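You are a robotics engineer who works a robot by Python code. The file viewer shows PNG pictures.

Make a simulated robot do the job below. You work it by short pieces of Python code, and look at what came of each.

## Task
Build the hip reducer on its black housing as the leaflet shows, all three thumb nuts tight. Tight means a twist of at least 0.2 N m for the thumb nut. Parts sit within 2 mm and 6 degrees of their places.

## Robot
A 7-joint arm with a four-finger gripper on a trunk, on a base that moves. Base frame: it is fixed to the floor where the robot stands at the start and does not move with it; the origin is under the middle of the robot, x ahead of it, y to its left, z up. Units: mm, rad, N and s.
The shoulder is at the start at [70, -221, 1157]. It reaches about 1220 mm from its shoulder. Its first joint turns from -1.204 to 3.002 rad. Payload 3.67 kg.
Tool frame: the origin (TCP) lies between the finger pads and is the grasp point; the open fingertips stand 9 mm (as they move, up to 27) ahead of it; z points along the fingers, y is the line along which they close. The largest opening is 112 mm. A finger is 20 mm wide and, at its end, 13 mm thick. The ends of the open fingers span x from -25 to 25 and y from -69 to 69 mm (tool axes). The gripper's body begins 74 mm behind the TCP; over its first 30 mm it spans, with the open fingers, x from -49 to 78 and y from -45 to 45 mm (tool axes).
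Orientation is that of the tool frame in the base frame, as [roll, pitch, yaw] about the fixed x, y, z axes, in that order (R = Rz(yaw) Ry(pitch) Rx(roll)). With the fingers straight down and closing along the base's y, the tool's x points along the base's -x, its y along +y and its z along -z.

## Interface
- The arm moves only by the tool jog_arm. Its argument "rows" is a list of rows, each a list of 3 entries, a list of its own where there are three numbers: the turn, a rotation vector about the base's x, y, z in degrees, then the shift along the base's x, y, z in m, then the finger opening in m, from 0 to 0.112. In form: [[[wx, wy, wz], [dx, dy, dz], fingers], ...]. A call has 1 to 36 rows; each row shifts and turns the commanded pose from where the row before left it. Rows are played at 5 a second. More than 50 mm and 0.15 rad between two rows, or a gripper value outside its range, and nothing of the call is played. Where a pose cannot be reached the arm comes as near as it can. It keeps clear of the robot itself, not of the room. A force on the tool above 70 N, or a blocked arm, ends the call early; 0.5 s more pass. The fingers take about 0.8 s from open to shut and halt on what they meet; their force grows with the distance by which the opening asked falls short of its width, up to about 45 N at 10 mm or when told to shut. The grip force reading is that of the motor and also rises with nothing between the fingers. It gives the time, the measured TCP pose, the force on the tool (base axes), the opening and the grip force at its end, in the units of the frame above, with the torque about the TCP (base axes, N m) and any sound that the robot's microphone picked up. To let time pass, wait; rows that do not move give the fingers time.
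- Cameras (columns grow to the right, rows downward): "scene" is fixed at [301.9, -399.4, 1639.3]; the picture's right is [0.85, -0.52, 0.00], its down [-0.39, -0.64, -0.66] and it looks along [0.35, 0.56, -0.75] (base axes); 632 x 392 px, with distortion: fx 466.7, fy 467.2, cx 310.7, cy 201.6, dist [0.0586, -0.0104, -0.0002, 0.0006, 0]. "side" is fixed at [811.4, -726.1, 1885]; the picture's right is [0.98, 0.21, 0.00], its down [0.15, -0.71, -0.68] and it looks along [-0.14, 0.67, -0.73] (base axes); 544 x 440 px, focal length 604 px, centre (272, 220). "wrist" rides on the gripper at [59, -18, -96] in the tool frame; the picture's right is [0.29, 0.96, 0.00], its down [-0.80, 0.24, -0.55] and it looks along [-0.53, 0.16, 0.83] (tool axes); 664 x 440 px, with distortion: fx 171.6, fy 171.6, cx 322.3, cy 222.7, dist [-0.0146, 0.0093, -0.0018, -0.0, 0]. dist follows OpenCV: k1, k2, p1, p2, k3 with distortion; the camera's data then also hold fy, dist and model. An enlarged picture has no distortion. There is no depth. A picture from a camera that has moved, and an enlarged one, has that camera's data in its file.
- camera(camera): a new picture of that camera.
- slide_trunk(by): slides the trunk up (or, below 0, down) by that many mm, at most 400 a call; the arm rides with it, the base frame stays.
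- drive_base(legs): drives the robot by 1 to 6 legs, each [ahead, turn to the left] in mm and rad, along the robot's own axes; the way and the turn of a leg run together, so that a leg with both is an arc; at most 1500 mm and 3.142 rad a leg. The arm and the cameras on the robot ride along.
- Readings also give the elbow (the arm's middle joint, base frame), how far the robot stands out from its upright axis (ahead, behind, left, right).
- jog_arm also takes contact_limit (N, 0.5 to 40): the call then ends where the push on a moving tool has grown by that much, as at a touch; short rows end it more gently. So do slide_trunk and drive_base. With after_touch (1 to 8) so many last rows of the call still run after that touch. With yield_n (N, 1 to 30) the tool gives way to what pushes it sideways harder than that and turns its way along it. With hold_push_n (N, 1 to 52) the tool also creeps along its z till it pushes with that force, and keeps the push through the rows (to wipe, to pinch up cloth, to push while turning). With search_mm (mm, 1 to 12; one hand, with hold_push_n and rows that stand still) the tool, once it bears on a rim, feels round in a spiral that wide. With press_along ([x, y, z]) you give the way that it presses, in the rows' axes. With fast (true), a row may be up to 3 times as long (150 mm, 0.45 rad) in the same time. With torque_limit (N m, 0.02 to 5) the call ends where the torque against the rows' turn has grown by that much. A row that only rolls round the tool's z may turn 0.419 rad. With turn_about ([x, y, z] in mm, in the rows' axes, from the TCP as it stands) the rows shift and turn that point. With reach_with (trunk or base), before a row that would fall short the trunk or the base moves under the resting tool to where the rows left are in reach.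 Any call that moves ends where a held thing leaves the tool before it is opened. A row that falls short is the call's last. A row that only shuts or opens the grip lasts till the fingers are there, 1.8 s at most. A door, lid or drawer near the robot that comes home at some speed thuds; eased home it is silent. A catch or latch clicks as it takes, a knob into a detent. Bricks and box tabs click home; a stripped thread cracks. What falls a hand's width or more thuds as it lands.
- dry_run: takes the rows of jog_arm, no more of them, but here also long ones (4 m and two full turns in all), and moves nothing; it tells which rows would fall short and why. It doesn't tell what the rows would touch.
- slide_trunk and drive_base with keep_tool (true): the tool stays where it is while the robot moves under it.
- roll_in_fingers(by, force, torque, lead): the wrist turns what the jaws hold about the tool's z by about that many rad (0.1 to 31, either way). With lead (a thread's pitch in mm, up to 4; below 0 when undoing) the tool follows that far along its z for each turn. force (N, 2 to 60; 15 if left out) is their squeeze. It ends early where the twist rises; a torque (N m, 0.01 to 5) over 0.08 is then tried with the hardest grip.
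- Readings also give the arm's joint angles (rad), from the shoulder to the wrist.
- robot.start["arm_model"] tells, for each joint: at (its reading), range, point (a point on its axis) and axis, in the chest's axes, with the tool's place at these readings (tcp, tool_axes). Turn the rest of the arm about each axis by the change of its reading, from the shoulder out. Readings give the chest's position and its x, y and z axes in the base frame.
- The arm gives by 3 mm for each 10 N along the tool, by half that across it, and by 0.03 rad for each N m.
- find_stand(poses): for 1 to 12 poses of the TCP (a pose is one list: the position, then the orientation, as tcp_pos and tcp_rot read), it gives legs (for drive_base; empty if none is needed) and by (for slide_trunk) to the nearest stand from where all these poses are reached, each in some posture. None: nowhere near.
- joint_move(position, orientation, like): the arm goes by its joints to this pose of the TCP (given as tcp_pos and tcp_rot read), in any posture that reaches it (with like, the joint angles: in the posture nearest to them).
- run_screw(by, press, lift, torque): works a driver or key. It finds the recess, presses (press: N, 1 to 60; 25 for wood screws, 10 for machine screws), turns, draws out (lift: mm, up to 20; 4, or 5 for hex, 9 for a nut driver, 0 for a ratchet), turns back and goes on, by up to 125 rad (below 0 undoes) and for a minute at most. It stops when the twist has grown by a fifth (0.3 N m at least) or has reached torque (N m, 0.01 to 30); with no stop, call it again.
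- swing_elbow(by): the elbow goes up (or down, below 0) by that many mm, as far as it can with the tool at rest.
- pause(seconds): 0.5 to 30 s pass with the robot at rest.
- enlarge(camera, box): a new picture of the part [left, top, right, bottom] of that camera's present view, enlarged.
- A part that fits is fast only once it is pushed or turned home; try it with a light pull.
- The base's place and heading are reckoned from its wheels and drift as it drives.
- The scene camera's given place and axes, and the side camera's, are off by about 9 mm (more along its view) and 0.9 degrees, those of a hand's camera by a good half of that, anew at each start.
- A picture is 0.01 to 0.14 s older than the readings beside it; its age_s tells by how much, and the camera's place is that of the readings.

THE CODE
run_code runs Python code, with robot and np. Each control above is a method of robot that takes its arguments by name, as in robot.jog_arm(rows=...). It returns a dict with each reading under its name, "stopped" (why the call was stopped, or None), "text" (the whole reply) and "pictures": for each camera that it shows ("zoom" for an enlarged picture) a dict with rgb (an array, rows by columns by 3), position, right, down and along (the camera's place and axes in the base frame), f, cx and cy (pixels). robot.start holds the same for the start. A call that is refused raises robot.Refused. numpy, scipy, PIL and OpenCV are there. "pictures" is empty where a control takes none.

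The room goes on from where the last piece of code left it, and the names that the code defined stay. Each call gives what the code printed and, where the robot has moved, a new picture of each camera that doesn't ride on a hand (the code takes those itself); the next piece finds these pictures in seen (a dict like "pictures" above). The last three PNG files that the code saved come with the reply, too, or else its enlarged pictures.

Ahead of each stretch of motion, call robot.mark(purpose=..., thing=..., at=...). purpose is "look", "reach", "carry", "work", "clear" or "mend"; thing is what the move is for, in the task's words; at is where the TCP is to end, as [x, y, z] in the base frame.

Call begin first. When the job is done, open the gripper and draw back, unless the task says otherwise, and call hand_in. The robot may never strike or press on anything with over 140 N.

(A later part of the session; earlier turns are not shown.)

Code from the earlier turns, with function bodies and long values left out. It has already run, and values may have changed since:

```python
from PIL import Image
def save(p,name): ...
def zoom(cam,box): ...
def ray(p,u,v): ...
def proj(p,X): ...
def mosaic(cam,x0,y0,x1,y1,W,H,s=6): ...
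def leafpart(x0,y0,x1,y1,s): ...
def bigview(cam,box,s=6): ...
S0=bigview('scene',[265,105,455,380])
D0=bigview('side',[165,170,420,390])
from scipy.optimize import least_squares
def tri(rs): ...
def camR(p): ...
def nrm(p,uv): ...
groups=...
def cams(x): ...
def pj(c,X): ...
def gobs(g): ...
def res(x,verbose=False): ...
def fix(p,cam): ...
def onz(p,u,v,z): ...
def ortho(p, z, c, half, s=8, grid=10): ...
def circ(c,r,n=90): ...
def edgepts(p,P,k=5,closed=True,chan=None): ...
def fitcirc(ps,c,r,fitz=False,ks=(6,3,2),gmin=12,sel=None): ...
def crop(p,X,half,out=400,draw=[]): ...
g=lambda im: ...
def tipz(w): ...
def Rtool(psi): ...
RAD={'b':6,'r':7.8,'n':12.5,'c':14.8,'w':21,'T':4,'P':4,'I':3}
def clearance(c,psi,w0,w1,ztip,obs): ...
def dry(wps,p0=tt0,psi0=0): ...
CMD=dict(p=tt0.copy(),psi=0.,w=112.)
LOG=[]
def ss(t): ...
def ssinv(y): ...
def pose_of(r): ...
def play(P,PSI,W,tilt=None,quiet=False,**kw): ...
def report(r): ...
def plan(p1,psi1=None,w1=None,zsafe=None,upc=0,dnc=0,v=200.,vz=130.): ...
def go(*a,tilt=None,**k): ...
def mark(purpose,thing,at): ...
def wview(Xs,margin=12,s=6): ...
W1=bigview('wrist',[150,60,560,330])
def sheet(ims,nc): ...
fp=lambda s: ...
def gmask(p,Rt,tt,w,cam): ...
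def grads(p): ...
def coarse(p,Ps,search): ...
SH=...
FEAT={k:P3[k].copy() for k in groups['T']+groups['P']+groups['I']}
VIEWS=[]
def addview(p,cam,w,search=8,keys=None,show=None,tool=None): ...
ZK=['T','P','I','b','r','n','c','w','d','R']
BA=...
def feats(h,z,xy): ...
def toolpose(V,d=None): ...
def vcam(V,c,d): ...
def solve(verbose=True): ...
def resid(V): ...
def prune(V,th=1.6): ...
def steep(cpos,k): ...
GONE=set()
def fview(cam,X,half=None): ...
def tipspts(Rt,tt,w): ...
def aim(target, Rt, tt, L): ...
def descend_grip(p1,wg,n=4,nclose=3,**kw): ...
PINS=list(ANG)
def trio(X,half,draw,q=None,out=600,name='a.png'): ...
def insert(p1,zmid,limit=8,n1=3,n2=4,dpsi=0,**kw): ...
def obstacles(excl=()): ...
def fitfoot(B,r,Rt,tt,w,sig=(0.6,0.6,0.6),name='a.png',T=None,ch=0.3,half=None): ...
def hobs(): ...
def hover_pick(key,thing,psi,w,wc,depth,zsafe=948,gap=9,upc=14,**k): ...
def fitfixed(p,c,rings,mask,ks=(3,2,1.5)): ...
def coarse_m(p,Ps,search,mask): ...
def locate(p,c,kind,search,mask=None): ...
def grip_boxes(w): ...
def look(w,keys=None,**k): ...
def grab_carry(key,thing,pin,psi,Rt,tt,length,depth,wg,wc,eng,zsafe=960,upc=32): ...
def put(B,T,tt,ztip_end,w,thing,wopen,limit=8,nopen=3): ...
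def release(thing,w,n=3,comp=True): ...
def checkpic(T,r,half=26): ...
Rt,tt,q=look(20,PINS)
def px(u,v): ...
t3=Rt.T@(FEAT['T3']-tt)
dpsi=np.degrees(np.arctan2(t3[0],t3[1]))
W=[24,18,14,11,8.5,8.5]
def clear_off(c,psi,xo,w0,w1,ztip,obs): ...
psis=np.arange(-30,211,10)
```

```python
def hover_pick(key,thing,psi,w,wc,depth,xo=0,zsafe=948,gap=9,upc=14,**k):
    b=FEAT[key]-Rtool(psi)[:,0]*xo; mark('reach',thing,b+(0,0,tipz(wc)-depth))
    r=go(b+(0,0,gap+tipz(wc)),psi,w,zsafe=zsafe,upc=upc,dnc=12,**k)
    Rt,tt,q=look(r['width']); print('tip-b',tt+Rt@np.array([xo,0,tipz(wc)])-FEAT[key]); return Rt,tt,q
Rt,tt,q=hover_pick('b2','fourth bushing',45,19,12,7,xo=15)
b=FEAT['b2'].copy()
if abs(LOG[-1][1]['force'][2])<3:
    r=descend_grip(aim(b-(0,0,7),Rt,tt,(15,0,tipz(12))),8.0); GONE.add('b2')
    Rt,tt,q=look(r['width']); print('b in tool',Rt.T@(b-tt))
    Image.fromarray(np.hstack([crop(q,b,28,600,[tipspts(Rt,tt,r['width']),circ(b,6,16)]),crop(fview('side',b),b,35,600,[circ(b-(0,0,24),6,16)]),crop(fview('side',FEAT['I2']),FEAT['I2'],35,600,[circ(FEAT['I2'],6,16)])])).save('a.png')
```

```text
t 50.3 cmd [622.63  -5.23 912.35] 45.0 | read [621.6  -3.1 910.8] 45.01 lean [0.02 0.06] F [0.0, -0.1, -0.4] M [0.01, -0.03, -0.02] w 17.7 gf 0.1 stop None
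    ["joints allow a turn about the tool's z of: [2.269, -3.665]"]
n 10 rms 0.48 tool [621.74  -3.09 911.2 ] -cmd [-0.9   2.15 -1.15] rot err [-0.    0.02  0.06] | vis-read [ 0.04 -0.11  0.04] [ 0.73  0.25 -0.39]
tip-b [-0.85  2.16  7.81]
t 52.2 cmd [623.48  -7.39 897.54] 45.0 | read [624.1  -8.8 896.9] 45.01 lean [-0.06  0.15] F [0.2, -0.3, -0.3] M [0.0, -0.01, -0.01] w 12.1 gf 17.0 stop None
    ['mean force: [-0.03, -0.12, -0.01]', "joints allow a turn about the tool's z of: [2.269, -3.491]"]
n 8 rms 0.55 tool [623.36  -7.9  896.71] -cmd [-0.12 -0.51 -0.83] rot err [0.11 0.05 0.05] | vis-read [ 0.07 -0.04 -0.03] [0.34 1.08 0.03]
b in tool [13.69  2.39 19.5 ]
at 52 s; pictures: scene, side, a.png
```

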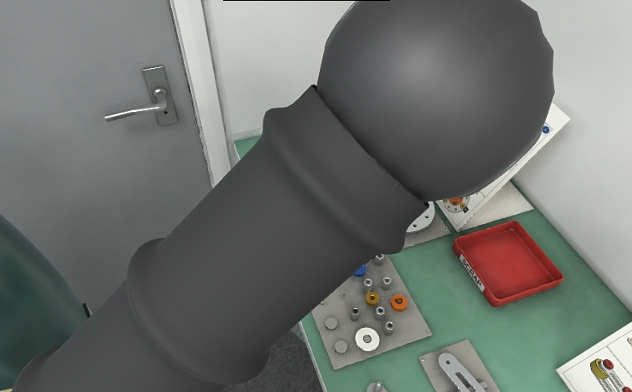

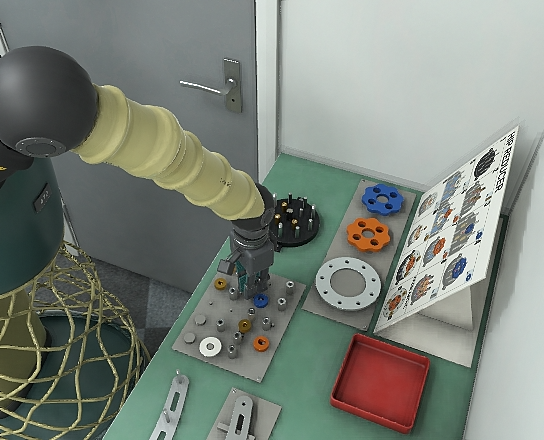

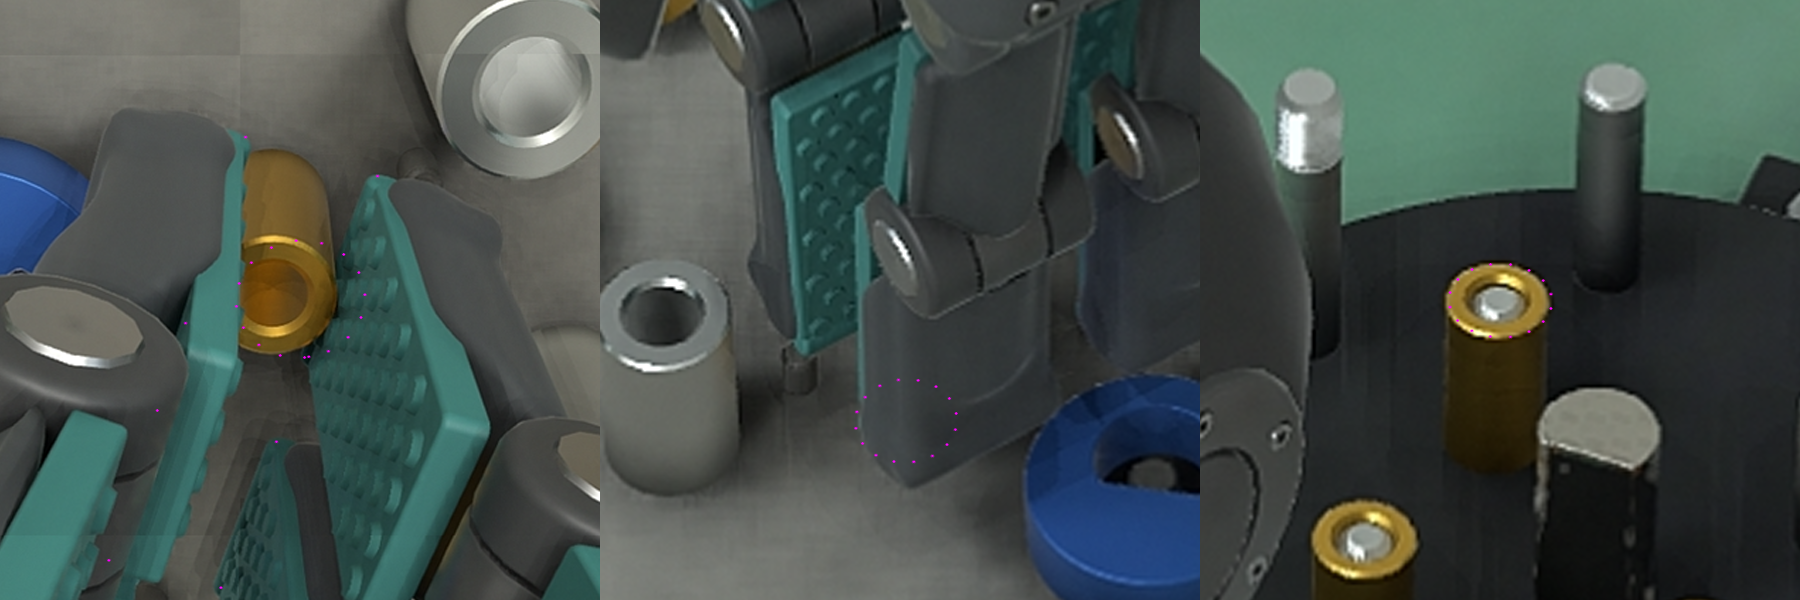

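```python
def inhand(q,Rt,tt,w,xo,ztop,length,kind,name='b.png'):
    # top and foot centres of a held sleeve in the tool frame
    m=gmask(q,Rt,tt,w,'wrist'); c=tt+Rt@np.array([xo,0,ztop]); sh=SH[kind]
    c=onz(q,*(proj(q,c)+coarse_m(q,[circ(c+(0,0,dz),r,48) for r,dz in sh],14,m)),c[2])
    v,e=fitfixed(q,c,sh,m); top=np.array([*v,c[2]])
    f0=top+Rt[:,2]*(length-0.3); r=sh[0][0]; v=f0[:2].copy()
    for k in(6,3,2):
        P=circ((*v,f0[2]),r,72); ee,n,g,ok=edgepts(q,P,k); d=q['position'][:2]-v; d/=np.linalg.norm(d); u=np.round(proj(q,P)).astype(int)
        ok&=((P[:,:2]-v)@d>0.15*r)&(m[u[:,1],u[:,0]]==0)&(g>5)
        v=least_squares(lambda x:np.r_[((proj(q,circ((*x,f0[2]),r,72))-ee)*n).sum(1)[ok],(x-f0[:2])/1.0],v,loss='cauchy',f_scale=0.7).x
    foot=np.array([*v,f0[2]-0.3])
    if name: Image.fromarray(crop(q,(top+foot)/2,2.6*r,450,[circ(top-(0,0,.3),r,20),circ(foot+(0,0,.3),r,20)])).save(name)
    a,b=Rt.T@(top-tt),Rt.T@(foot-tt); print('top',a,'foot',b,'n',ok.sum()); return a,b
top,foot=inhand(q,Rt,tt,12.1,14,19.5,24,'b')
def go(*a,tilt=None,tail=0,**k):
    kw={q:k.pop(q) for q in list(k) if q in('contact_limit','quiet')}
    a=list(a); p1=np.array(a[0],float)
    if tail: a[0]=p1+(0,0,tail)
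    P,S,W=plan(*a,**k)
    if tail:
        # ease the last millimetres
        P=P.copy(); n=len(P); ex=3
        P=np.vstack([P,np.tile(P[-1],(ex,1))]); S=np.r_[S,[S[-1]]*ex]; W=np.r_[W,[W[-1]]*ex]
        P[-ex-2:,2]-=tail*np.array([.25,.55,.78,.93,1.])
    return play(P,S,W,tilt=tilt,**kw)
T=FEAT['I1'].copy(); psi=85
dest=T-Rtool(psi)@foot
mark('carry','fourth bushing',dest-(0,0,7.5))
r=go(dest+(-0.5,-0.1,4.5),psi,zsafe=960,upc=32,dnc=12,tail=4)
Rt,tt,q=look(r['width'],PINS); top,foot=inhand(q,Rt,tt,12.1,top[0],top[2],24,'b','a.png'); B=tt+Rt@foot; print(B-FEAT['I1'])
```

```text
top [13.16 -0.18 19.5 ] foot [13.2  0.3 43.5] n 18
t 55.6 cmd [683.7  234.57 936.26] 85.0 | read [684.1 236.1 938.1] 84.95 lean [0.39 0.08] F [0.4, 0.5, -0.2] M [0.0, -0.01, 0.0] w 12.1 gf 16.8 stop None
    ["joints allow a turn about the tool's z of: [1.571, -2.967]"]
n 6 rms 0.19 tool [683.25 235.08 937.37] -cmd [-0.45  0.51  1.1 ] rot err [ 0.04 -0.24 -0.06] | vis-read [-0.   -0.01 -0.1 ] [ 0.01  0.38 -0.63]
Traceback (most recent call last):
  File "code42", line 31, in <module>
    Rt,tt,q=look(r['width'],PINS); top,foot=inhand(q,Rt,tt,12.1,top[0],top[2],24,'b','a.png'); B=tt+Rt@foot; print(B-FEAT['I1'])
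                                            ~~~~~~^^^^^^^^^^^^^^^^^^^^^^^^^^^^^^^^^^^^^^^^^^^
  File "code42", line 6, in inhand
    v,e=fitfixed(q,c,sh,m); top=np.array([*v,c[2]])
    ^^^
TypeError: cannot unpack non-iterable NoneType object
at 56 s; pictures: scene, side, b.png
```

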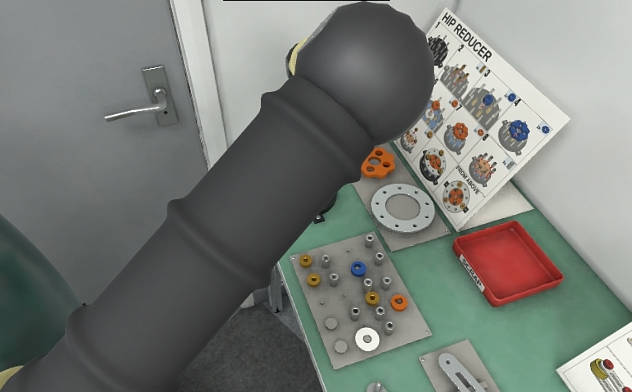

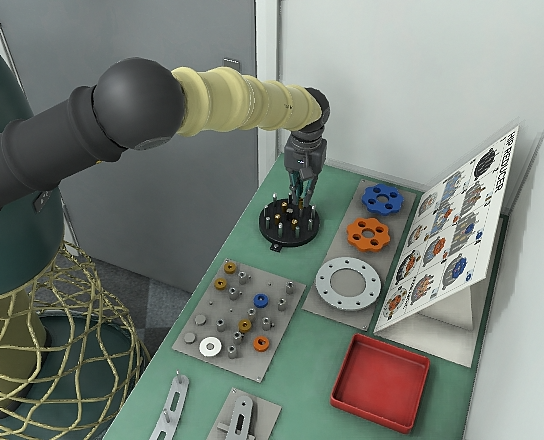

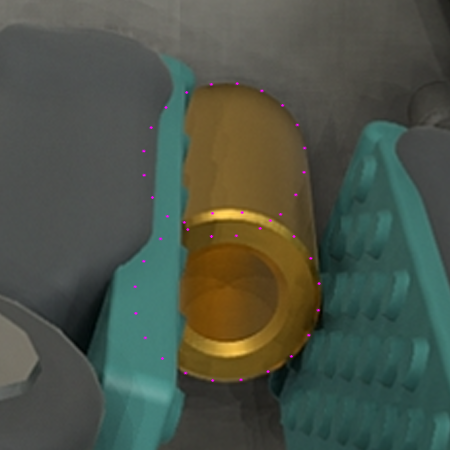

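```python
B=tt+Rt@foot; Tp=tt+Rt@top; print(B-FEAT['I1'])
Image.fromarray(np.hstack([crop(q,(B+Tp)/2,16,600,[circ(B+(0,0,.3),6,20),circ(Tp-(0,0,.3),6,20),circ(FEAT['I1']-(0,0,24),3,12)]),crop(fview('side',B),B,20,600,[circ(B,6,20),circ(FEAT['I1'],2.1,12)])])).save('a.png')
```

```text
[-0.78  0.47  5.56]
at 56 s; pictures: a.png
```

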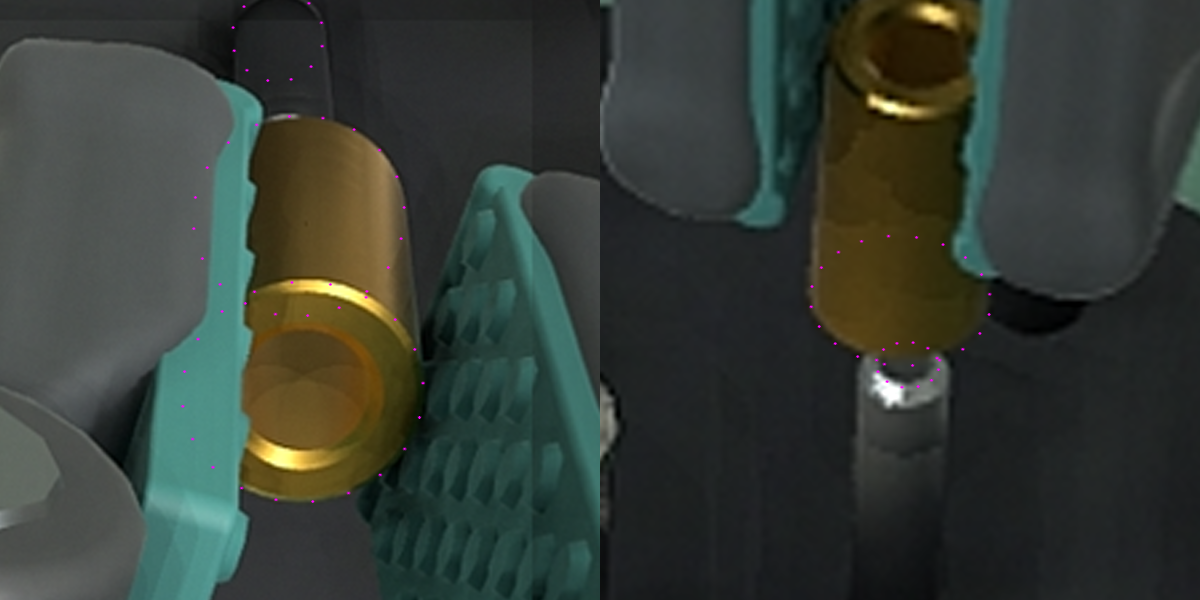

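```python
ok=put(B,FEAT['I1'],tt,FEAT['P1'][2]+1.2,12.1,'fourth bushing',16.5,nopen=2); GONE.add('I1'); checkpic(FEAT['I1'],6,34)
# cam geometry
def dfit(ps,c,z,ang0,e_sign):
    # D hole: centre, radius, flat normal, flat distance
    v=np.array([c[0]-e_sign*2.5*np.cos(np.radians(ang0)),c[1]-e_sign*2.5*np.sin(np.radians(ang0)),7.4,ang0,4.4])
    def pts_(v):
        a=np.radians(v[3]); n=np.array([np.cos(a),np.sin(a)]); t=np.array([-n[1],n[0]])
        arc=np.radians(np.linspace(65,295,50))+a
        A=np.c_[v[0]+v[2]*np.cos(arc),v[1]+v[2]*np.sin(arc),np.full(50,z)]
        L=np.c_[v[:2]+n*v[4]+np.linspace(-4.8,4.8,26)[:,None]*t,np.full(26,z)]
        return A,L
    for k in(3,2,1.5):
        obs=[]
        for p in ps:
            for j,P in enumerate(pts_(v)):
                e,n,g,ok=edgepts(p,P,k); ok[[0,-1]]=False; obs.append((p,j,e,n,ok&(g>6)))
        f=lambda x:np.concatenate([((proj(p,pts_(x)[j])-e)*n).sum(1)[ok] for p,j,e,n,ok in obs])
        v=least_squares(f,v,loss='cauchy',f_scale=0.5).x
    return v,pts_(v)
Sf,Df=fix(S0,'scene'),fix(D0,'side')
for k,a,s in(('cb',-87,1),('co',75,-1)):
    for ps in([Sf],[Df]):
        v,_=dfit(ps,FEAT[k],FEAT[k][2],a,s); print(k,FEAT[k],v,'ecc',FEAT[k][:2]-v[:2])
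print(BA['h'],BA['z'])
```

```text
t 57.0 cmd [684.48 234.11 922.59] 85.0 | read [683.9 234.  923.8] 84.95 lean [0.39 0.08] F [-0.4, 0.1, -0.4] M [0.0, 0.01, 0.01] w 12.1 gf 16.7 stop None
    ["joints allow a turn about the tool's z of: [1.571, -2.967]"]
t 57.5 cmd [684.48 234.11 922.81] 85.0 | read [684.1 233.9 923.6] 84.95 lean [0.27 0.09] F [-0.5, 0.8, -0.6] M [0.01, -0.02, -0.02] w 16.4 gf 0.2 stop None
    ["joints allow a turn about the tool's z of: [1.571, -2.967]"]
cb [644.09 -24.61 863.14] [643.81 -21.55   7.32 -86.25   4.48] ecc [ 0.28 -3.07]
cb [644.09 -24.61 863.14] [643.72 -21.63   7.38 -86.41   4.24] ecc [ 0.37 -2.98]
co [ 667.35 -123.59  863.14] [ 668.21 -120.67    7.35   74.92    4.31] ecc [-0.86 -2.92]
co [ 667.35 -123.59  863.14] [ 668.17 -120.6     7.41   75.1     4.2 ] ecc [-0.82 -3.  ]
[ 658.79  205.14 -100.64   54.91   29.02] [906.44 896.3  888.29 877.15 879.24 868.38 863.14 864.81 871.54 867.31]
at 58 s; pictures: scene, side, a.png
```

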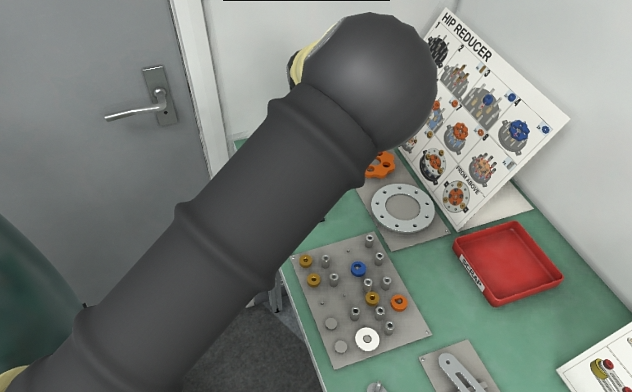

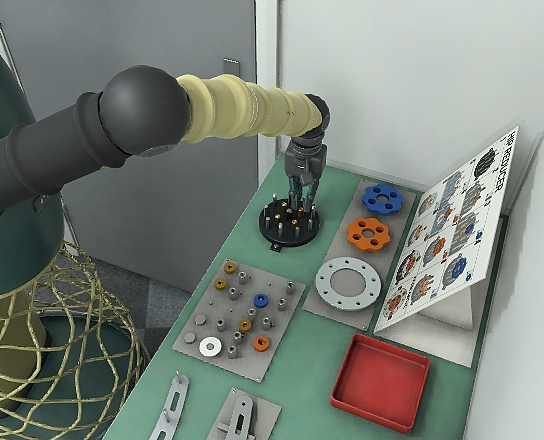

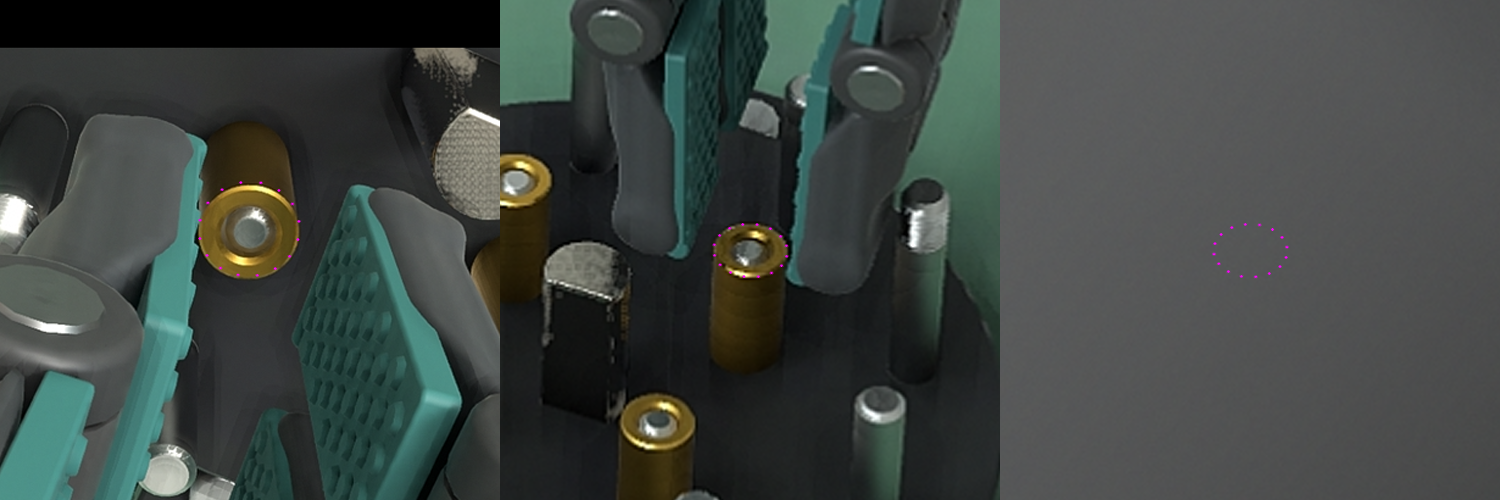

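```python
Wf1=fix(W1,'wrist'); V=VIEWS[3]; R_,t_=vcam(V,BA['cam'],V['d']); Wf1.update(position=t_,right=R_[:,0],down=R_[:,1],along=R_[:,2])
def shaftfit(ps,z):
    v=np.array([*BA['h'][:2],6.9,-100.6,3.9,z])
    def pts_(v):
        a=np.radians(v[3]); n=np.array([np.cos(a),np.sin(a)]); t=np.array([-n[1],n[0]]); arc=np.radians(np.linspace(65,295,50))+a
        return np.c_[v[0]+v[2]*np.cos(arc),v[1]+v[2]*np.sin(arc),np.full(50,v[5])],np.c_[v[:2]+n*v[4]+np.linspace(-4.6,4.6,26)[:,None]*t,np.full(26,v[5])]
    for k in(4,3,2,1.5):
        obs=[]
        for p in ps:
            for j,P in enumerate(pts_(v)):
                e,n,g,ok=edgepts(p,P,k); ok[[0,-1]]=False; obs.append((p,j,e,n,ok&(g>6)))
        v=least_squares(lambda x:np.concatenate([((proj(p,pts_(x)[j])-e)*n).sum(1)[ok] for p,j,e,n,ok in obs]),v,loss='cauchy',f_scale=0.5).x
    return v
SHAFT=shaftfit([Sf,Df,Wf1],895); print('shaft',SHAFT,BA['h'])
pg=tri([(Sf['position'],ray(Sf,343,1181)),(Df['position'],ray(Df,276,797))])[0]; print(pg)
PEGS={'g%d'%i:np.array([*onz(Df,*u,pg[2]),3.0]) for i,u in enumerate([(276,797),(511,640),(457,738),(634,680),(399,841),(650,931),(468,993)])}
for k,v in PEGS.items(): print(k,v)
def obstacles(excl=()):
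    o={k:np.array([*FEAT[k],RAD[k[0]]]) for k in FEAT if k not in GONE and k not in excl and k[0] in 'brncw'}; o.update(PEGS)
    o['puck1']=np.array([*tri([(Sf['position'],ray(Sf,398,1307)),(Df['position'],ray(Df,214,898))])[0],12]); o['puck2']=np.array([*tri([(Sf['position'],ray(Sf,456,1444)),(Df['position'],ray(Df,149,1009))])[0],12])
    return o
psis=np.arange(-30,201,10); print('  ',psis)
for zt_ in(857,859.8): print(zt_,np.array([clearance(FEAT['cb'],s,26,36,zt_,obstacles(['cb']))[0] for s in psis]).round().astype(int))
Image.fromarray(ortho(fix(bigview('side',[165,250,310,390]),'side'),pg[2],(615,-65),135,4,20)).save('a.png')
```

```text
shaft [ 658.71  204.93    6.99 -100.67    4.03  894.53] [ 658.79  205.14 -100.64   54.91   29.02]
[544.55 -49.63 858.37]
g0 [544.52 -49.78 858.37   3.  ]
g1 [606.89  32.35 858.37   3.  ]
g2 [598.65 -12.78 858.37   3.  ]
g3 [653.01  24.51 858.37   3.  ]
g4 [589.98 -58.18 858.37   3.  ]
g5 [680.09 -74.92 858.37   3.  ]
g6 [ 627.1  -110.76  858.37    3.  ]
   [-30 -20 -10   0  10  20  30  40  50  60  70  80  90 100 110 120 130 140 150 160 170 180 190 200]
857 [ 2  4  5  3  1 -2 -4 -2 -1  3  5  7  6  4  1 -2 -4 -1  2  4  5  3  1 -2]
859.8 [ 2  4  5  3  1 -2 -4 -2 -1  3  5  7  6  4  1 -2 -4 -1  2  4  5  3  1 -2]
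at 58 s; pictures: a.png
```

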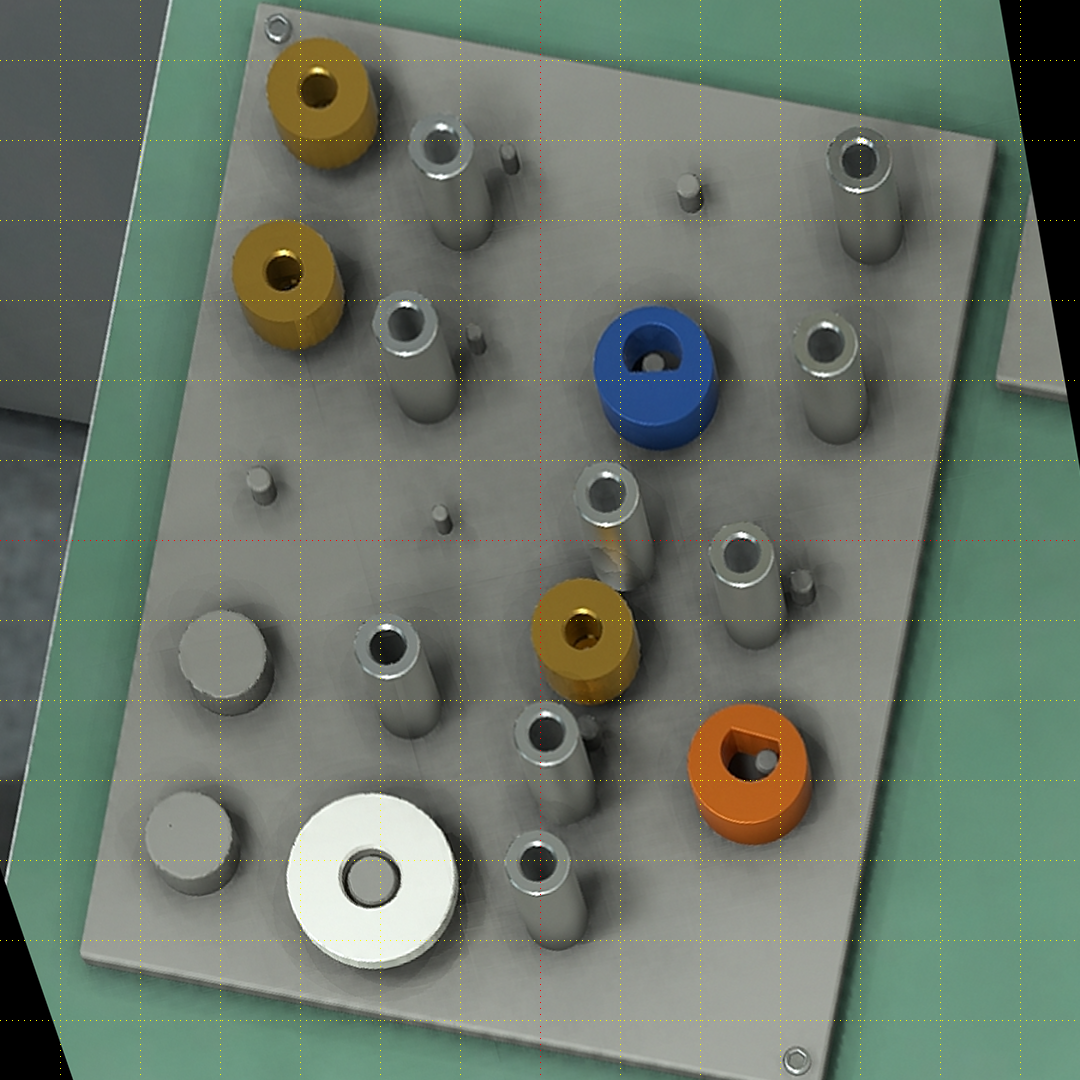

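```python
def aim(target,Rt,tt,L,gain=0.7,bias=(0,0,0)):
    Lv=np.array([0,0,L]) if np.isscalar(L) else np.asarray(L); err=tt-CMD['p']
    return np.asarray(target,float)-Rt@Lv-gain*err-(1-gain)*np.asarray(bias)
Rt,tt,q=hover_pick('cb','blue cam',80,36,27.7,6,zsafe=946,gap=22,tail=4)
b=FEAT['cb'].copy()
Image.fromarray(crop(q,b,50,600,[tipspts(Rt,tt,36),circ(b,14.8,24)])).save('a.png')
```

```text
t 60.8 cmd [644.09 -24.61 912.03] 80.0 | read [644.1 -25.3 913.5] 80.25 lean [ 0.   -0.18] F [0.1, -0.2, -0.5] M [0.01, 0.02, 0.0] w 35.5 gf 0.1 stop None
    ["joints allow a turn about the tool's z of: [3.142, -2.967]"]
n 7 rms 0.69 tool [643.25 -24.83 912.87] -cmd [-0.83 -0.22  0.84] rot err [-0.15  0.02  0.13] | vis-read [ 0.04  0.04 -0.09] [-0.35  0.8  -0.43]
tip-b [-1.02 -0.22 22.95]
at 61 s; pictures: scene, side, a.png
```

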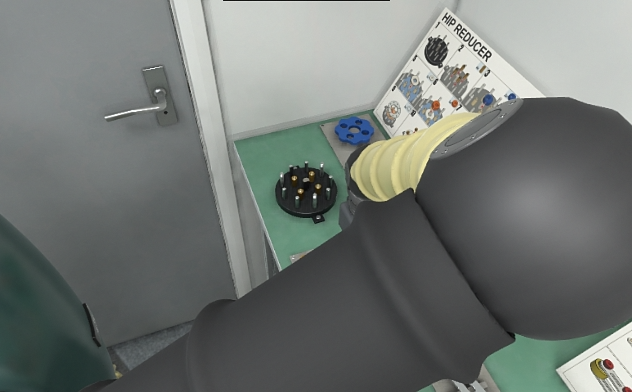

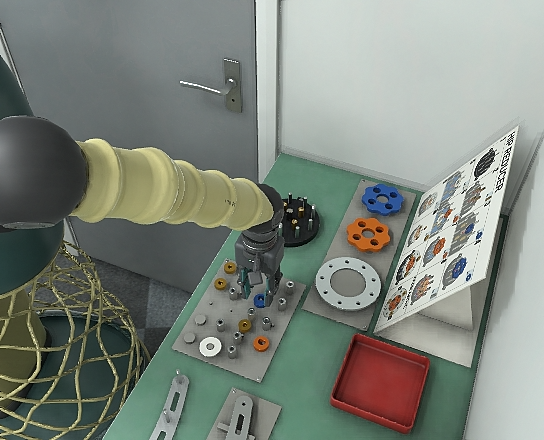

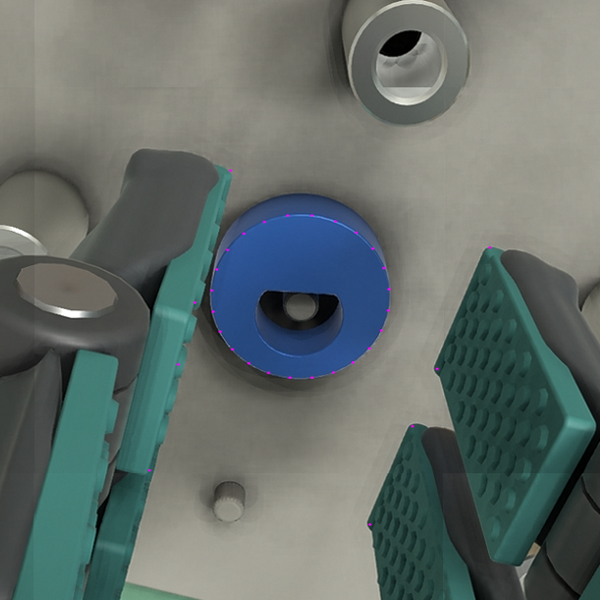

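```python
r=descend_grip(aim(b-(0,0,6),Rt,tt,tipz(27.7)),22.5,n=5); GONE.add('cb')
Rt,tt,q=look(r['width'])
def dfit_m(q,c,ang0,mask,R=7.37,fd=4.35):
    z=c[2]; v=np.array([c[0],c[1],ang0])
    def pts_(v):
        a=np.radians(v[2]); n=np.array([np.cos(a),np.sin(a)]); t=np.array([-n[1],n[0]]); arc=np.radians(np.linspace(62,298,60))+a
        return np.c_[v[0]+R*np.cos(arc),v[1]+R*np.sin(arc),np.full(60,z)],np.c_[v[:2]+n*fd+np.linspace(-5,5,40)[:,None]*t,np.full(40,z)]
    for k in(7,4,2.5,2):
        obs=[]
        for j,P in enumerate(pts_(v)):
            e,n,g,ok=edgepts(q,P,k); ok[[0,-1]]=False; u=np.round(proj(q,P)).astype(int); obs.append((j,e,n,ok&(g>4)&(mask[u[:,1],u[:,0]]==0)))
        v=least_squares(lambda x:np.concatenate([((proj(q,pts_(x)[j])-e)*n).sum(1)[ok] for j,e,n,ok in obs]),v,loss='cauchy',f_scale=0.7).x
    return v,pts_(v)
def cam_inhand(q,Rt,tt,w,ztop,ang0,es,name='a.png'):
    m=gmask(q,Rt,tt,w,'wrist'); c=tt+Rt@np.array([0,0,ztop])
    o=fitfixed(q,c,SH['c'],m,ks=(6,3,2)); cc=np.array([*o[0],c[2]]); a=np.radians(ang0)
    v,P=dfit_m(q,cc-es*3*np.array([np.cos(a),np.sin(a),0]),ang0,m); h=np.array([v[0],v[1],c[2]])
    e=(cc-h)[:2]*es
    print('cam centre in tool',Rt.T@(cc-tt),'hole',Rt.T@(h-tt),'flat',round(v[2],2),'ecc',np.linalg.norm(e).round(2),np.degrees(np.arctan2(e[1],e[0])).round(1))
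    Image.fromarray(crop(q,cc,22,700,[circ(cc,14.78,30),P[0][::4],P[1][::5]])).save(name)
    return Rt.T@(h-tt),v[2]
ztop=(Rt.T@(b-tt))[2]; print(ztop)
hole,fl=cam_inhand(q,Rt,tt,r['width'],ztop,-86.3,1)
```

```text
t 63.1 cmd [644.86 -24.46 883.33] 80.0 | read [644.8 -25.3 885. ] 79.9 lean [-0.09  0.02] F [0.4, 0.3, 0.5] M [0.02, -0.03, -0.01] w 28.2 gf 20.5 stop None
    ['mean force: [-0.01, 0.09, 0.21]', "joints allow a turn about the tool's z of: [3.142, -2.967]"]
n 6 rms 0.46 tool [645.05 -25.61 884.25] -cmd [ 0.19 -1.15  0.93] rot err [-0.05  0.   -0.2 ] | vis-read [ 0.07 -0.02 -0.06] [-0.09  0.16 -0.22]
21.23136740363633
cam centre in tool [-0.7  -0.04 21.23] hole [-3.43  0.56 21.23] flat -87.7 ecc 2.8 -87.8
at 63 s; pictures: scene, side, a.png
```

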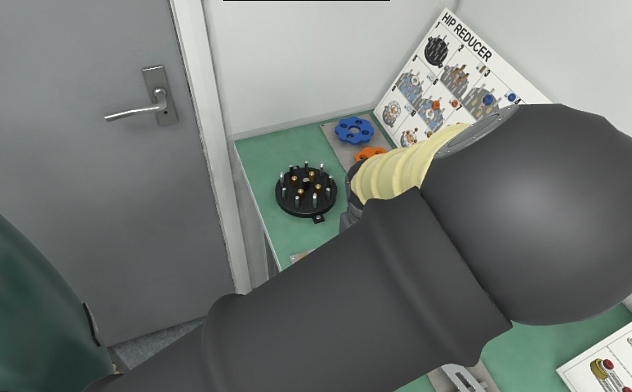

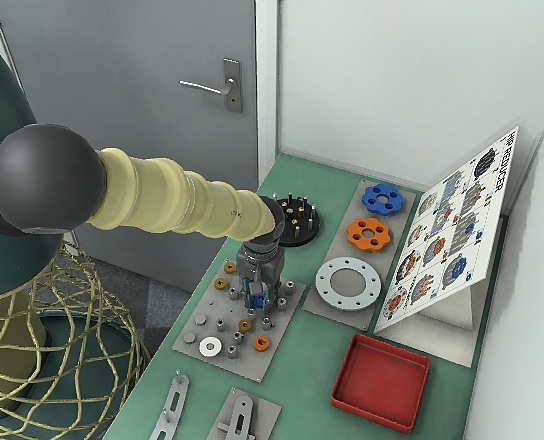

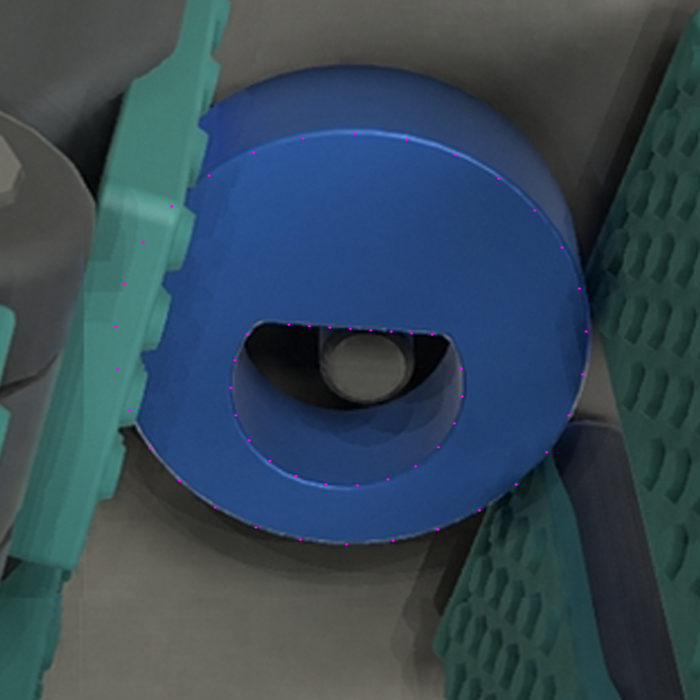

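```python
def shaft(): return np.array([BA['h'][0],BA['h'][1],FEAT['P1'][2]-1.7])
psi=80+(BA['h'][2]-fl); footc=hole+(0,0,10)
dest=shaft()-Rtool(psi)@footc
mark('carry','blue cam',dest-(0,0,9))
r=go(dest+(0,0,3.5),psi,zsafe=948,upc=33,dnc=14,tail=4)
Rt,tt,q=look(r['width'],PINS)
hole,fl=cam_inhand(q,Rt,tt,r['width'],ztop,-100.6,1); B=tt+Rt@(hole+(0,0,10)); print(B-shaft())
```

```text
t 64.8 cmd [658.02 201.78 929.24] 67.07 | read [648.2  42.6 949.1] 75.66 lean [-0.07  0.08] F [-0.6, -1.6, -0.2] M [0.09, 0.02, 0.02] w 22.8 gf 0.0 stop stopped in row 7: the held thing left the tool; the commanded pose is now the measured one
    ["joints allow a turn about the tool's z of: [2.443, -2.967]", 'stopped in row 7: the held thing left the tool; the commanded pose is now the measured one']
Traceback (most recent call last):
  File "code19", line 24, in look
    solve(False); prune(V); Rt,tt=toolpose(V); ks,e=resid(V)
    ~~~~~^^^^^^^
  File "code17", line 38, in solve
    s=least_squares(f,x0,x_scale='jac',max_nfev=30); c,g,h,z,xy,ds=unpack(s.x)
  File "code17", line 30, in f
    e=(pj(cm,np.array([F[k] for k in ks]))-np.array([V['ob'][k] for k in ks]))*V['f']
       ~~^^^^^^^^^^^^^^^^^^^^^^^^^^^^^^^^^
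  File "code9", line 22, in pj
    Y=(np.asarray(X)-c[1])@c[0]; return Y[...,:2]/Y[...,2:]
       ~~~~~~~~~~~~~^~~~~
ValueError: operands could not be broadcast together with shapes (0,) (3,)
at 65 s; pictures: scene, side, 458_zoom.png, 459_zoom.png, 460_zoom.png
```

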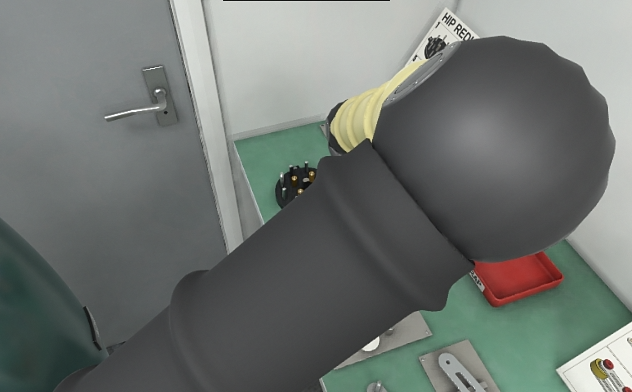

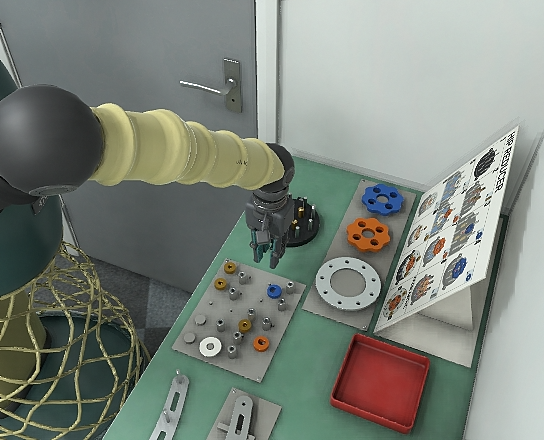

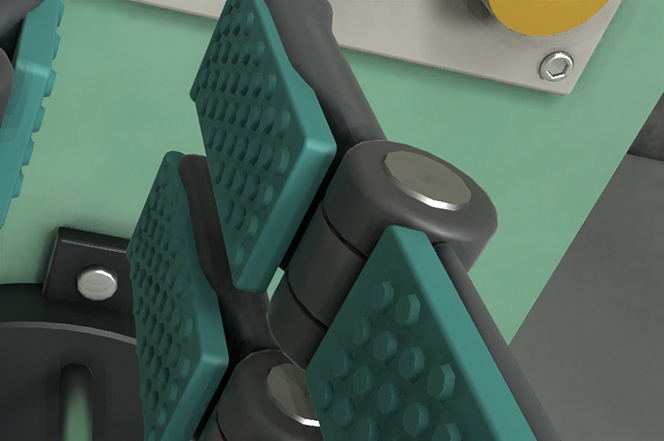

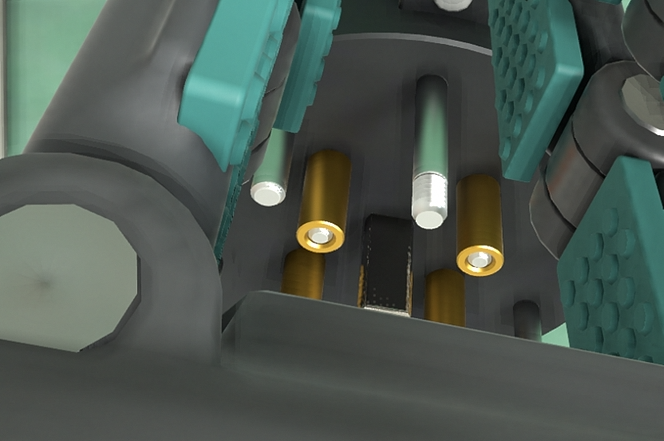

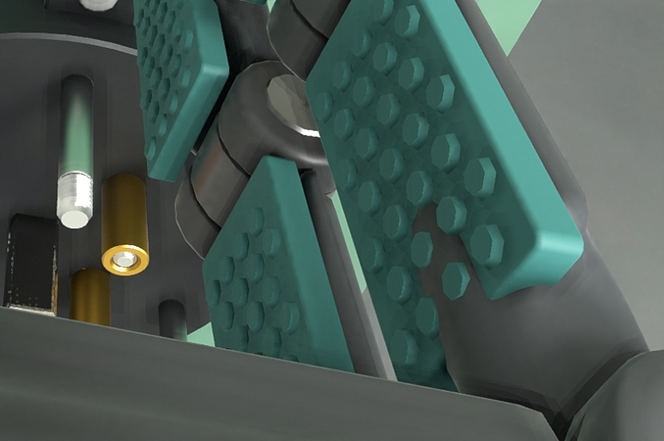

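```python
VIEWS.pop()
rr=LOG[-1][1]; m,ps_,_=pose_of(rr); CMD.update(p=m.copy(),psi=float(ps_)); print(CMD)
Dn=fix(bigview('side',[185,250,310,370]),'side')
Wn=fix(bigview('wrist',[150,60,500,300]),'wrist')
X=onz(Dn,*(np.array([(274-272)/604,(290-220)/604])*Dn['f']+[Dn['cx'],Dn['cy']]),862); print(X)
dr=[circ(FEAT[k],RAD[k[0]],16) for k in groups['r']+groups['n']]
Image.fromarray(np.hstack([crop(Dn,X,70,800,dr),crop(Wn,X,70,800,dr)])).save('a.png')
```

```text
{'p': array([648.2,  42.6, 949.1]), 'psi': 75.66438550667708, 'w': 22.5}
[665.69   5.25 862.  ]
at 65 s; pictures: a.png
```

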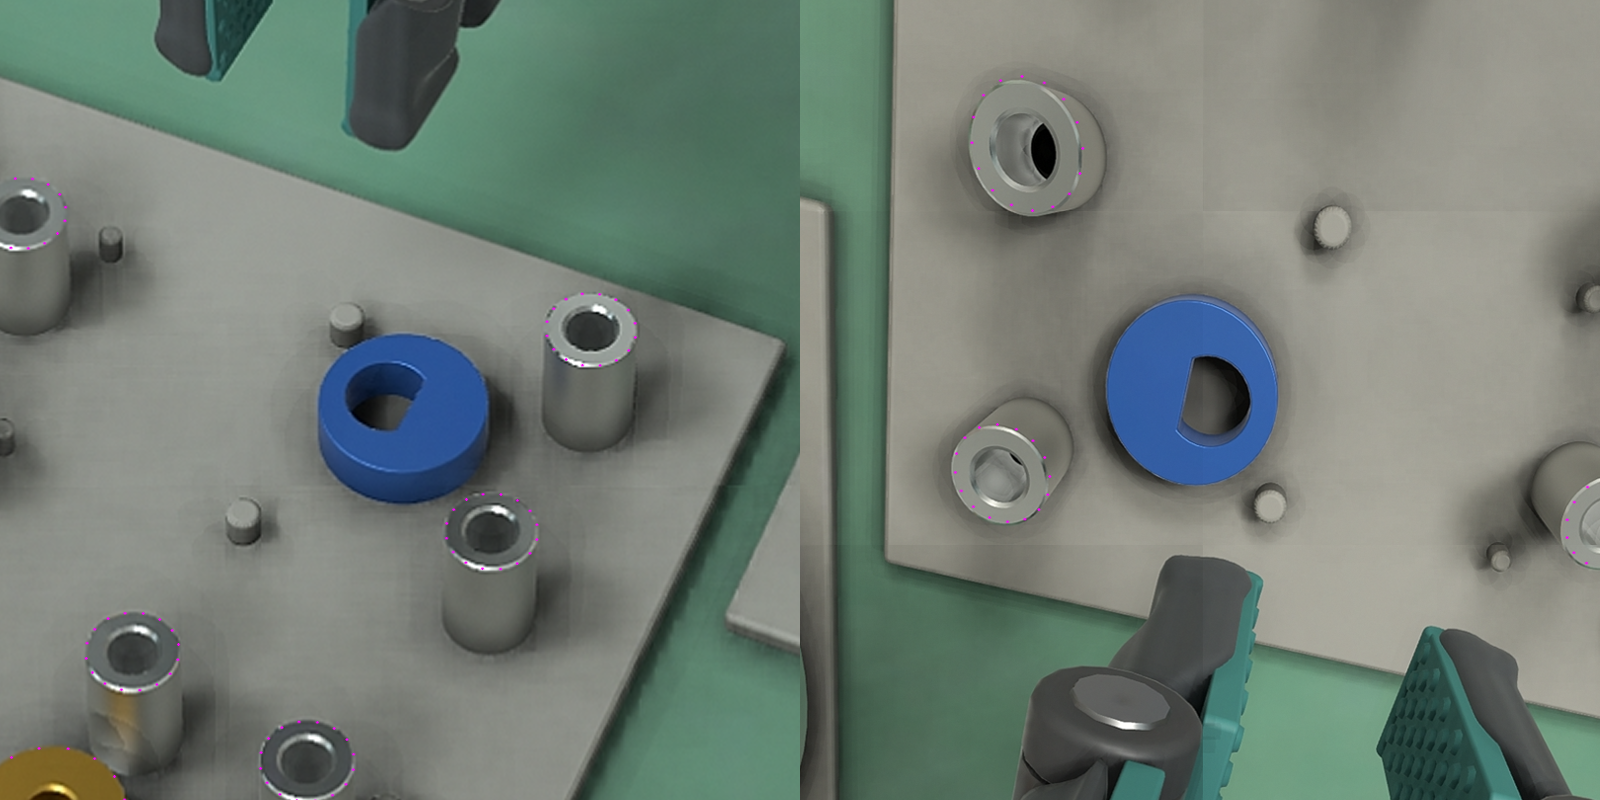

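```python
Rt,tt,q=look(22.8,groups['r']+groups['n'],box=(150,40,520,300))
zc=BA['z'][ZK.index('c')]
v,e,n=fitcirc([Dn],(*X[:2],zc),14.78,ks=(8,4,2)); print(v,e)
v,e,n=fitcirc([q],(*v[:2],zc),14.78,ks=(8,4,2)); print(v,e)
CB=np.array([v[0],v[1],zc])
m=gmask(q,Rt,tt,22.8,'wrist'); a0=-22
vv,P=dfit_m(q,CB-3*np.array([np.cos(np.radians(a0)),np.sin(np.radians(a0)),0]),a0,m); print(vv,CB[:2]-vv[:2])
PEGS['g7']=np.array([*onz(Dn,*(proj(Dn,X)+(np.array([243,513])-400)/(800/(140*Dn['f']/((X-Dn['position'])@Dn['along'])))),858.37),3.0]); print(PEGS['g7'])
psis=np.arange(0,181,5); print(psis)
print(np.array([clearance(CB,s,26,34,854.6,obstacles())[0] for s in psis]).round(1))
print([clearance(CB,s,26,34,854.6,obstacles())[1] for s in psis])
Image.fromarray(crop(q,CB,20,700,[circ(CB,14.78,30),P[0][::4],P[1][::5]])).save('a.png')
```

```text
n 6 rms 0.59 tool [647.71  42.31 948.92] -cmd [-0.49 -0.29 -0.18] rot err [ 0.18  0.04 -0.05] | vis-read [-0.04 -0.06 -0.03] [-0.64 -0.46  0.38]
[666.35   4.17  14.9  862.95] 0.25021140433892886
[666.66   4.16  14.92 862.95] 0.22138635328206133
[663.53   4.95 -16.15] [ 3.13 -0.79]
[643.6  -21.51 858.37   3.  ]
[  0   5  10  15  20  25  30  35  40  45  50  55  60  65  70  75  80  85  90  95 100 105 110 115 120 125 130 135 140 145 150 155 160 165 170 175 180]
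[-3.4 -3.  -3.  -3.  -3.  -1.8  0.4 -0.2 -2.2 -3.5 -4.8 -6.4 -7.8 -7.8 -7.8 -7.8 -7.8 -7.8 -7.  -6.2 -5.6 -4.2 -2.6 -4.9 -5.8 -6.5 -7.3 -7.8 -7.8 -7.8 -7.8
 -7.8 -7.5 -5.8 -4.8 -5.5 -3.4]
['r2', 'g3', 'g3', 'g3', 'g3', 'g3', 'g3', 'r1', 'r1', 'r1', 'r1', 'r1', 'r1', 'r1', 'r1', 'r1', 'r1', 'r1', 'r1', 'r1', 'r1', 'r1', 'r1', 'r1', 'r1', 'r1', 'r1', 'r1', 'r1', 'r1', 'r1', 'r1', 'r1', 'r1', 'r2', 'r2', 'r2']
at 65 s; pictures: a.png
```

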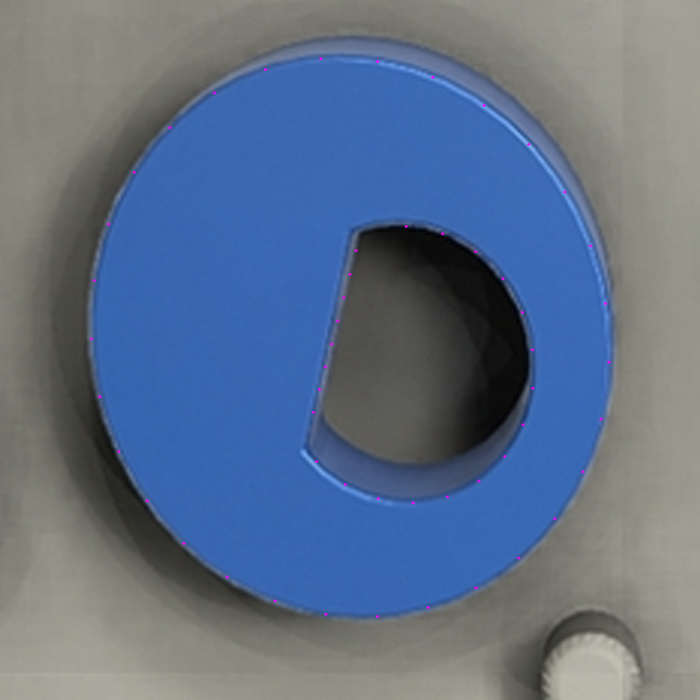

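```python
obs=obstacles(); res_=[]
for s in np.arange(-60,201,1.0):
    for xo in list(np.arange(-2,2.1,0.5))+[-17,-15,-13,13,15,17]:
        wc=2*np.sqrt(14.8**2-max(0,5.2-abs(xo))**2)
        c=clear_off(CB,s,xo,wc-0.5,wc+5.5,854.6,obs); res_.append((c[0],s,xo,c[1]))
res_.sort(reverse=True)
print([(round(a,1),b,c,d) for a,b,c,d in res_ if abs(c)<3][:8]); print([(round(a,1),b,c,d) for a,b,c,d in res_ if abs(c)>3][:12])
print(robot.dry_run(rows=[[[0,0,32-CMD['psi']],list((np.array([666,4,882])-CMD['p'])/1000),0.03],[[0,0,0],[0,0,0.06],0.03],[[0,0,-85],[-0.008,0.2,0],0.03],[[0,0,0],[0,0,-0.03],0.03]])['text'])
```

```text
[(np.float64(1.9), np.float64(29.0), np.float64(-2.0), 'g3'), (np.float64(1.9), np.float64(30.0), np.float64(-1.5), 'g3'), (np.float64(1.8), np.float64(32.0), np.float64(-1.0), 'g3'), (np.float64(1.8), np.float64(31.0), np.float64(-1.0), 'g3'), (np.float64(1.7), np.float64(31.0), np.float64(-1.5), 'g3'), (np.float64(1.7), np.float64(32.0), np.float64(-0.5), 'g3'), (np.float64(1.6), np.float64(30.0), np.float64(-2.0), 'g3'), (np.float64(1.5), np.float64(33.0), np.float64(-0.5), 'r1')]
[(np.float64(1.4), np.float64(168.0), 17, 'g3'), (np.float64(1.4), np.float64(-12.0), -17, 'g3'), (np.float64(1.3), np.float64(169.0), 17, 'g7'), (np.float64(1.3), np.float64(-11.0), -17, 'g7'), (np.float64(1.1), np.float64(-13.0), -17, 'g3'), (np.float64(1.1), np.float64(167.0), 17, 'g3'), (np.float64(0.9), np.float64(141.0), 17, 'g7'), (np.float64(0.9), np.float64(-39.0), -17, 'g7'), (np.float64(0.9), np.float64(-40.0), -17, 'r1'), (np.float64(0.9), np.float64(140.0), 17, 'r1'), (np.float64(0.9), np.float64(-38.0), -17, 'g7'), (np.float64(0.9), np.float64(142.0), 17, 'g7')]
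every row is in reach
at 65 s; pictures: scene, side
```

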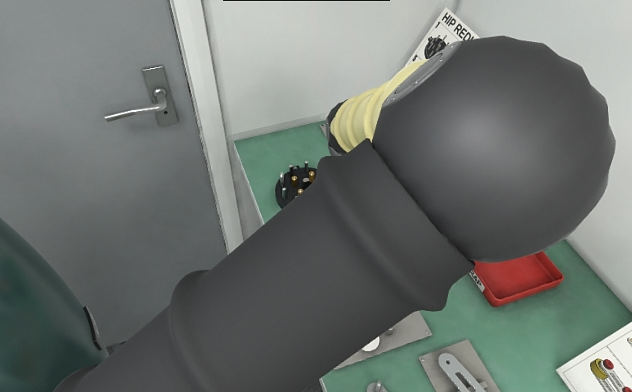

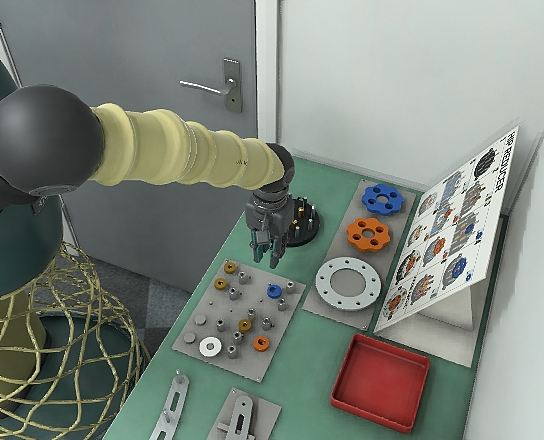

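```python
FEAT_extra={'cb':CB}
b=CB+Rtool(32)[:,0]*0.5
mark('mend','blue cam',b+(0,0,tipz(27.7)-8.5))
r=go(b+(0,0,19+tipz(27.7)),32,34,tail=4,v=120)
Rt,tt,q=look(r['width'],groups['r']+groups['n'])
o=fitfixed(q,CB,SH['c'],gmask(q,Rt,tt,34,'wrist'),ks=(6,3,2)); CB=np.array([*o[0],BA['z'][ZK.index('c')]]); print(CB,Rt.T@(CB-tt),'r1',Rt.T@(FEAT['r1']-tt),'g3',Rt.T@(PEGS['g3'][:3]-tt))
Image.fromarray(crop(q,CB,55,700,[tipspts(Rt,tt,34),circ(CB,14.8,24),circ(PEGS['g3'],2.8,10),circ(FEAT['r1'],7.8,16)])).save('a.png')
```

```text
t 67.4 cmd [666.24   3.9  908.84] 32.0 | read [666.4   8.6 908.4] 32.41 lean [-0.    0.11] F [-0.2, 0.2, 0.6] M [0.0, 0.0, -0.01] w 33.8 gf 0.0 stop None
    ["joints allow a turn about the tool's z of: [2.094, -3.665]"]
n 7 rms 0.38 tool [665.85   9.13 908.68] -cmd [-0.38  5.23 -0.16] rot err [-0.08  0.06  0.4 ] | vis-read [-0.09  0.01 -0.05] [-1.17  0.43  0.51]
[666.61   4.2  862.9 ] [ 1.92 -4.54 45.79] r1 [-29.92 -12.15  29.59] g3 [ 2.52 19.9  50.31]
at 67 s; pictures: scene, side, a.png
```

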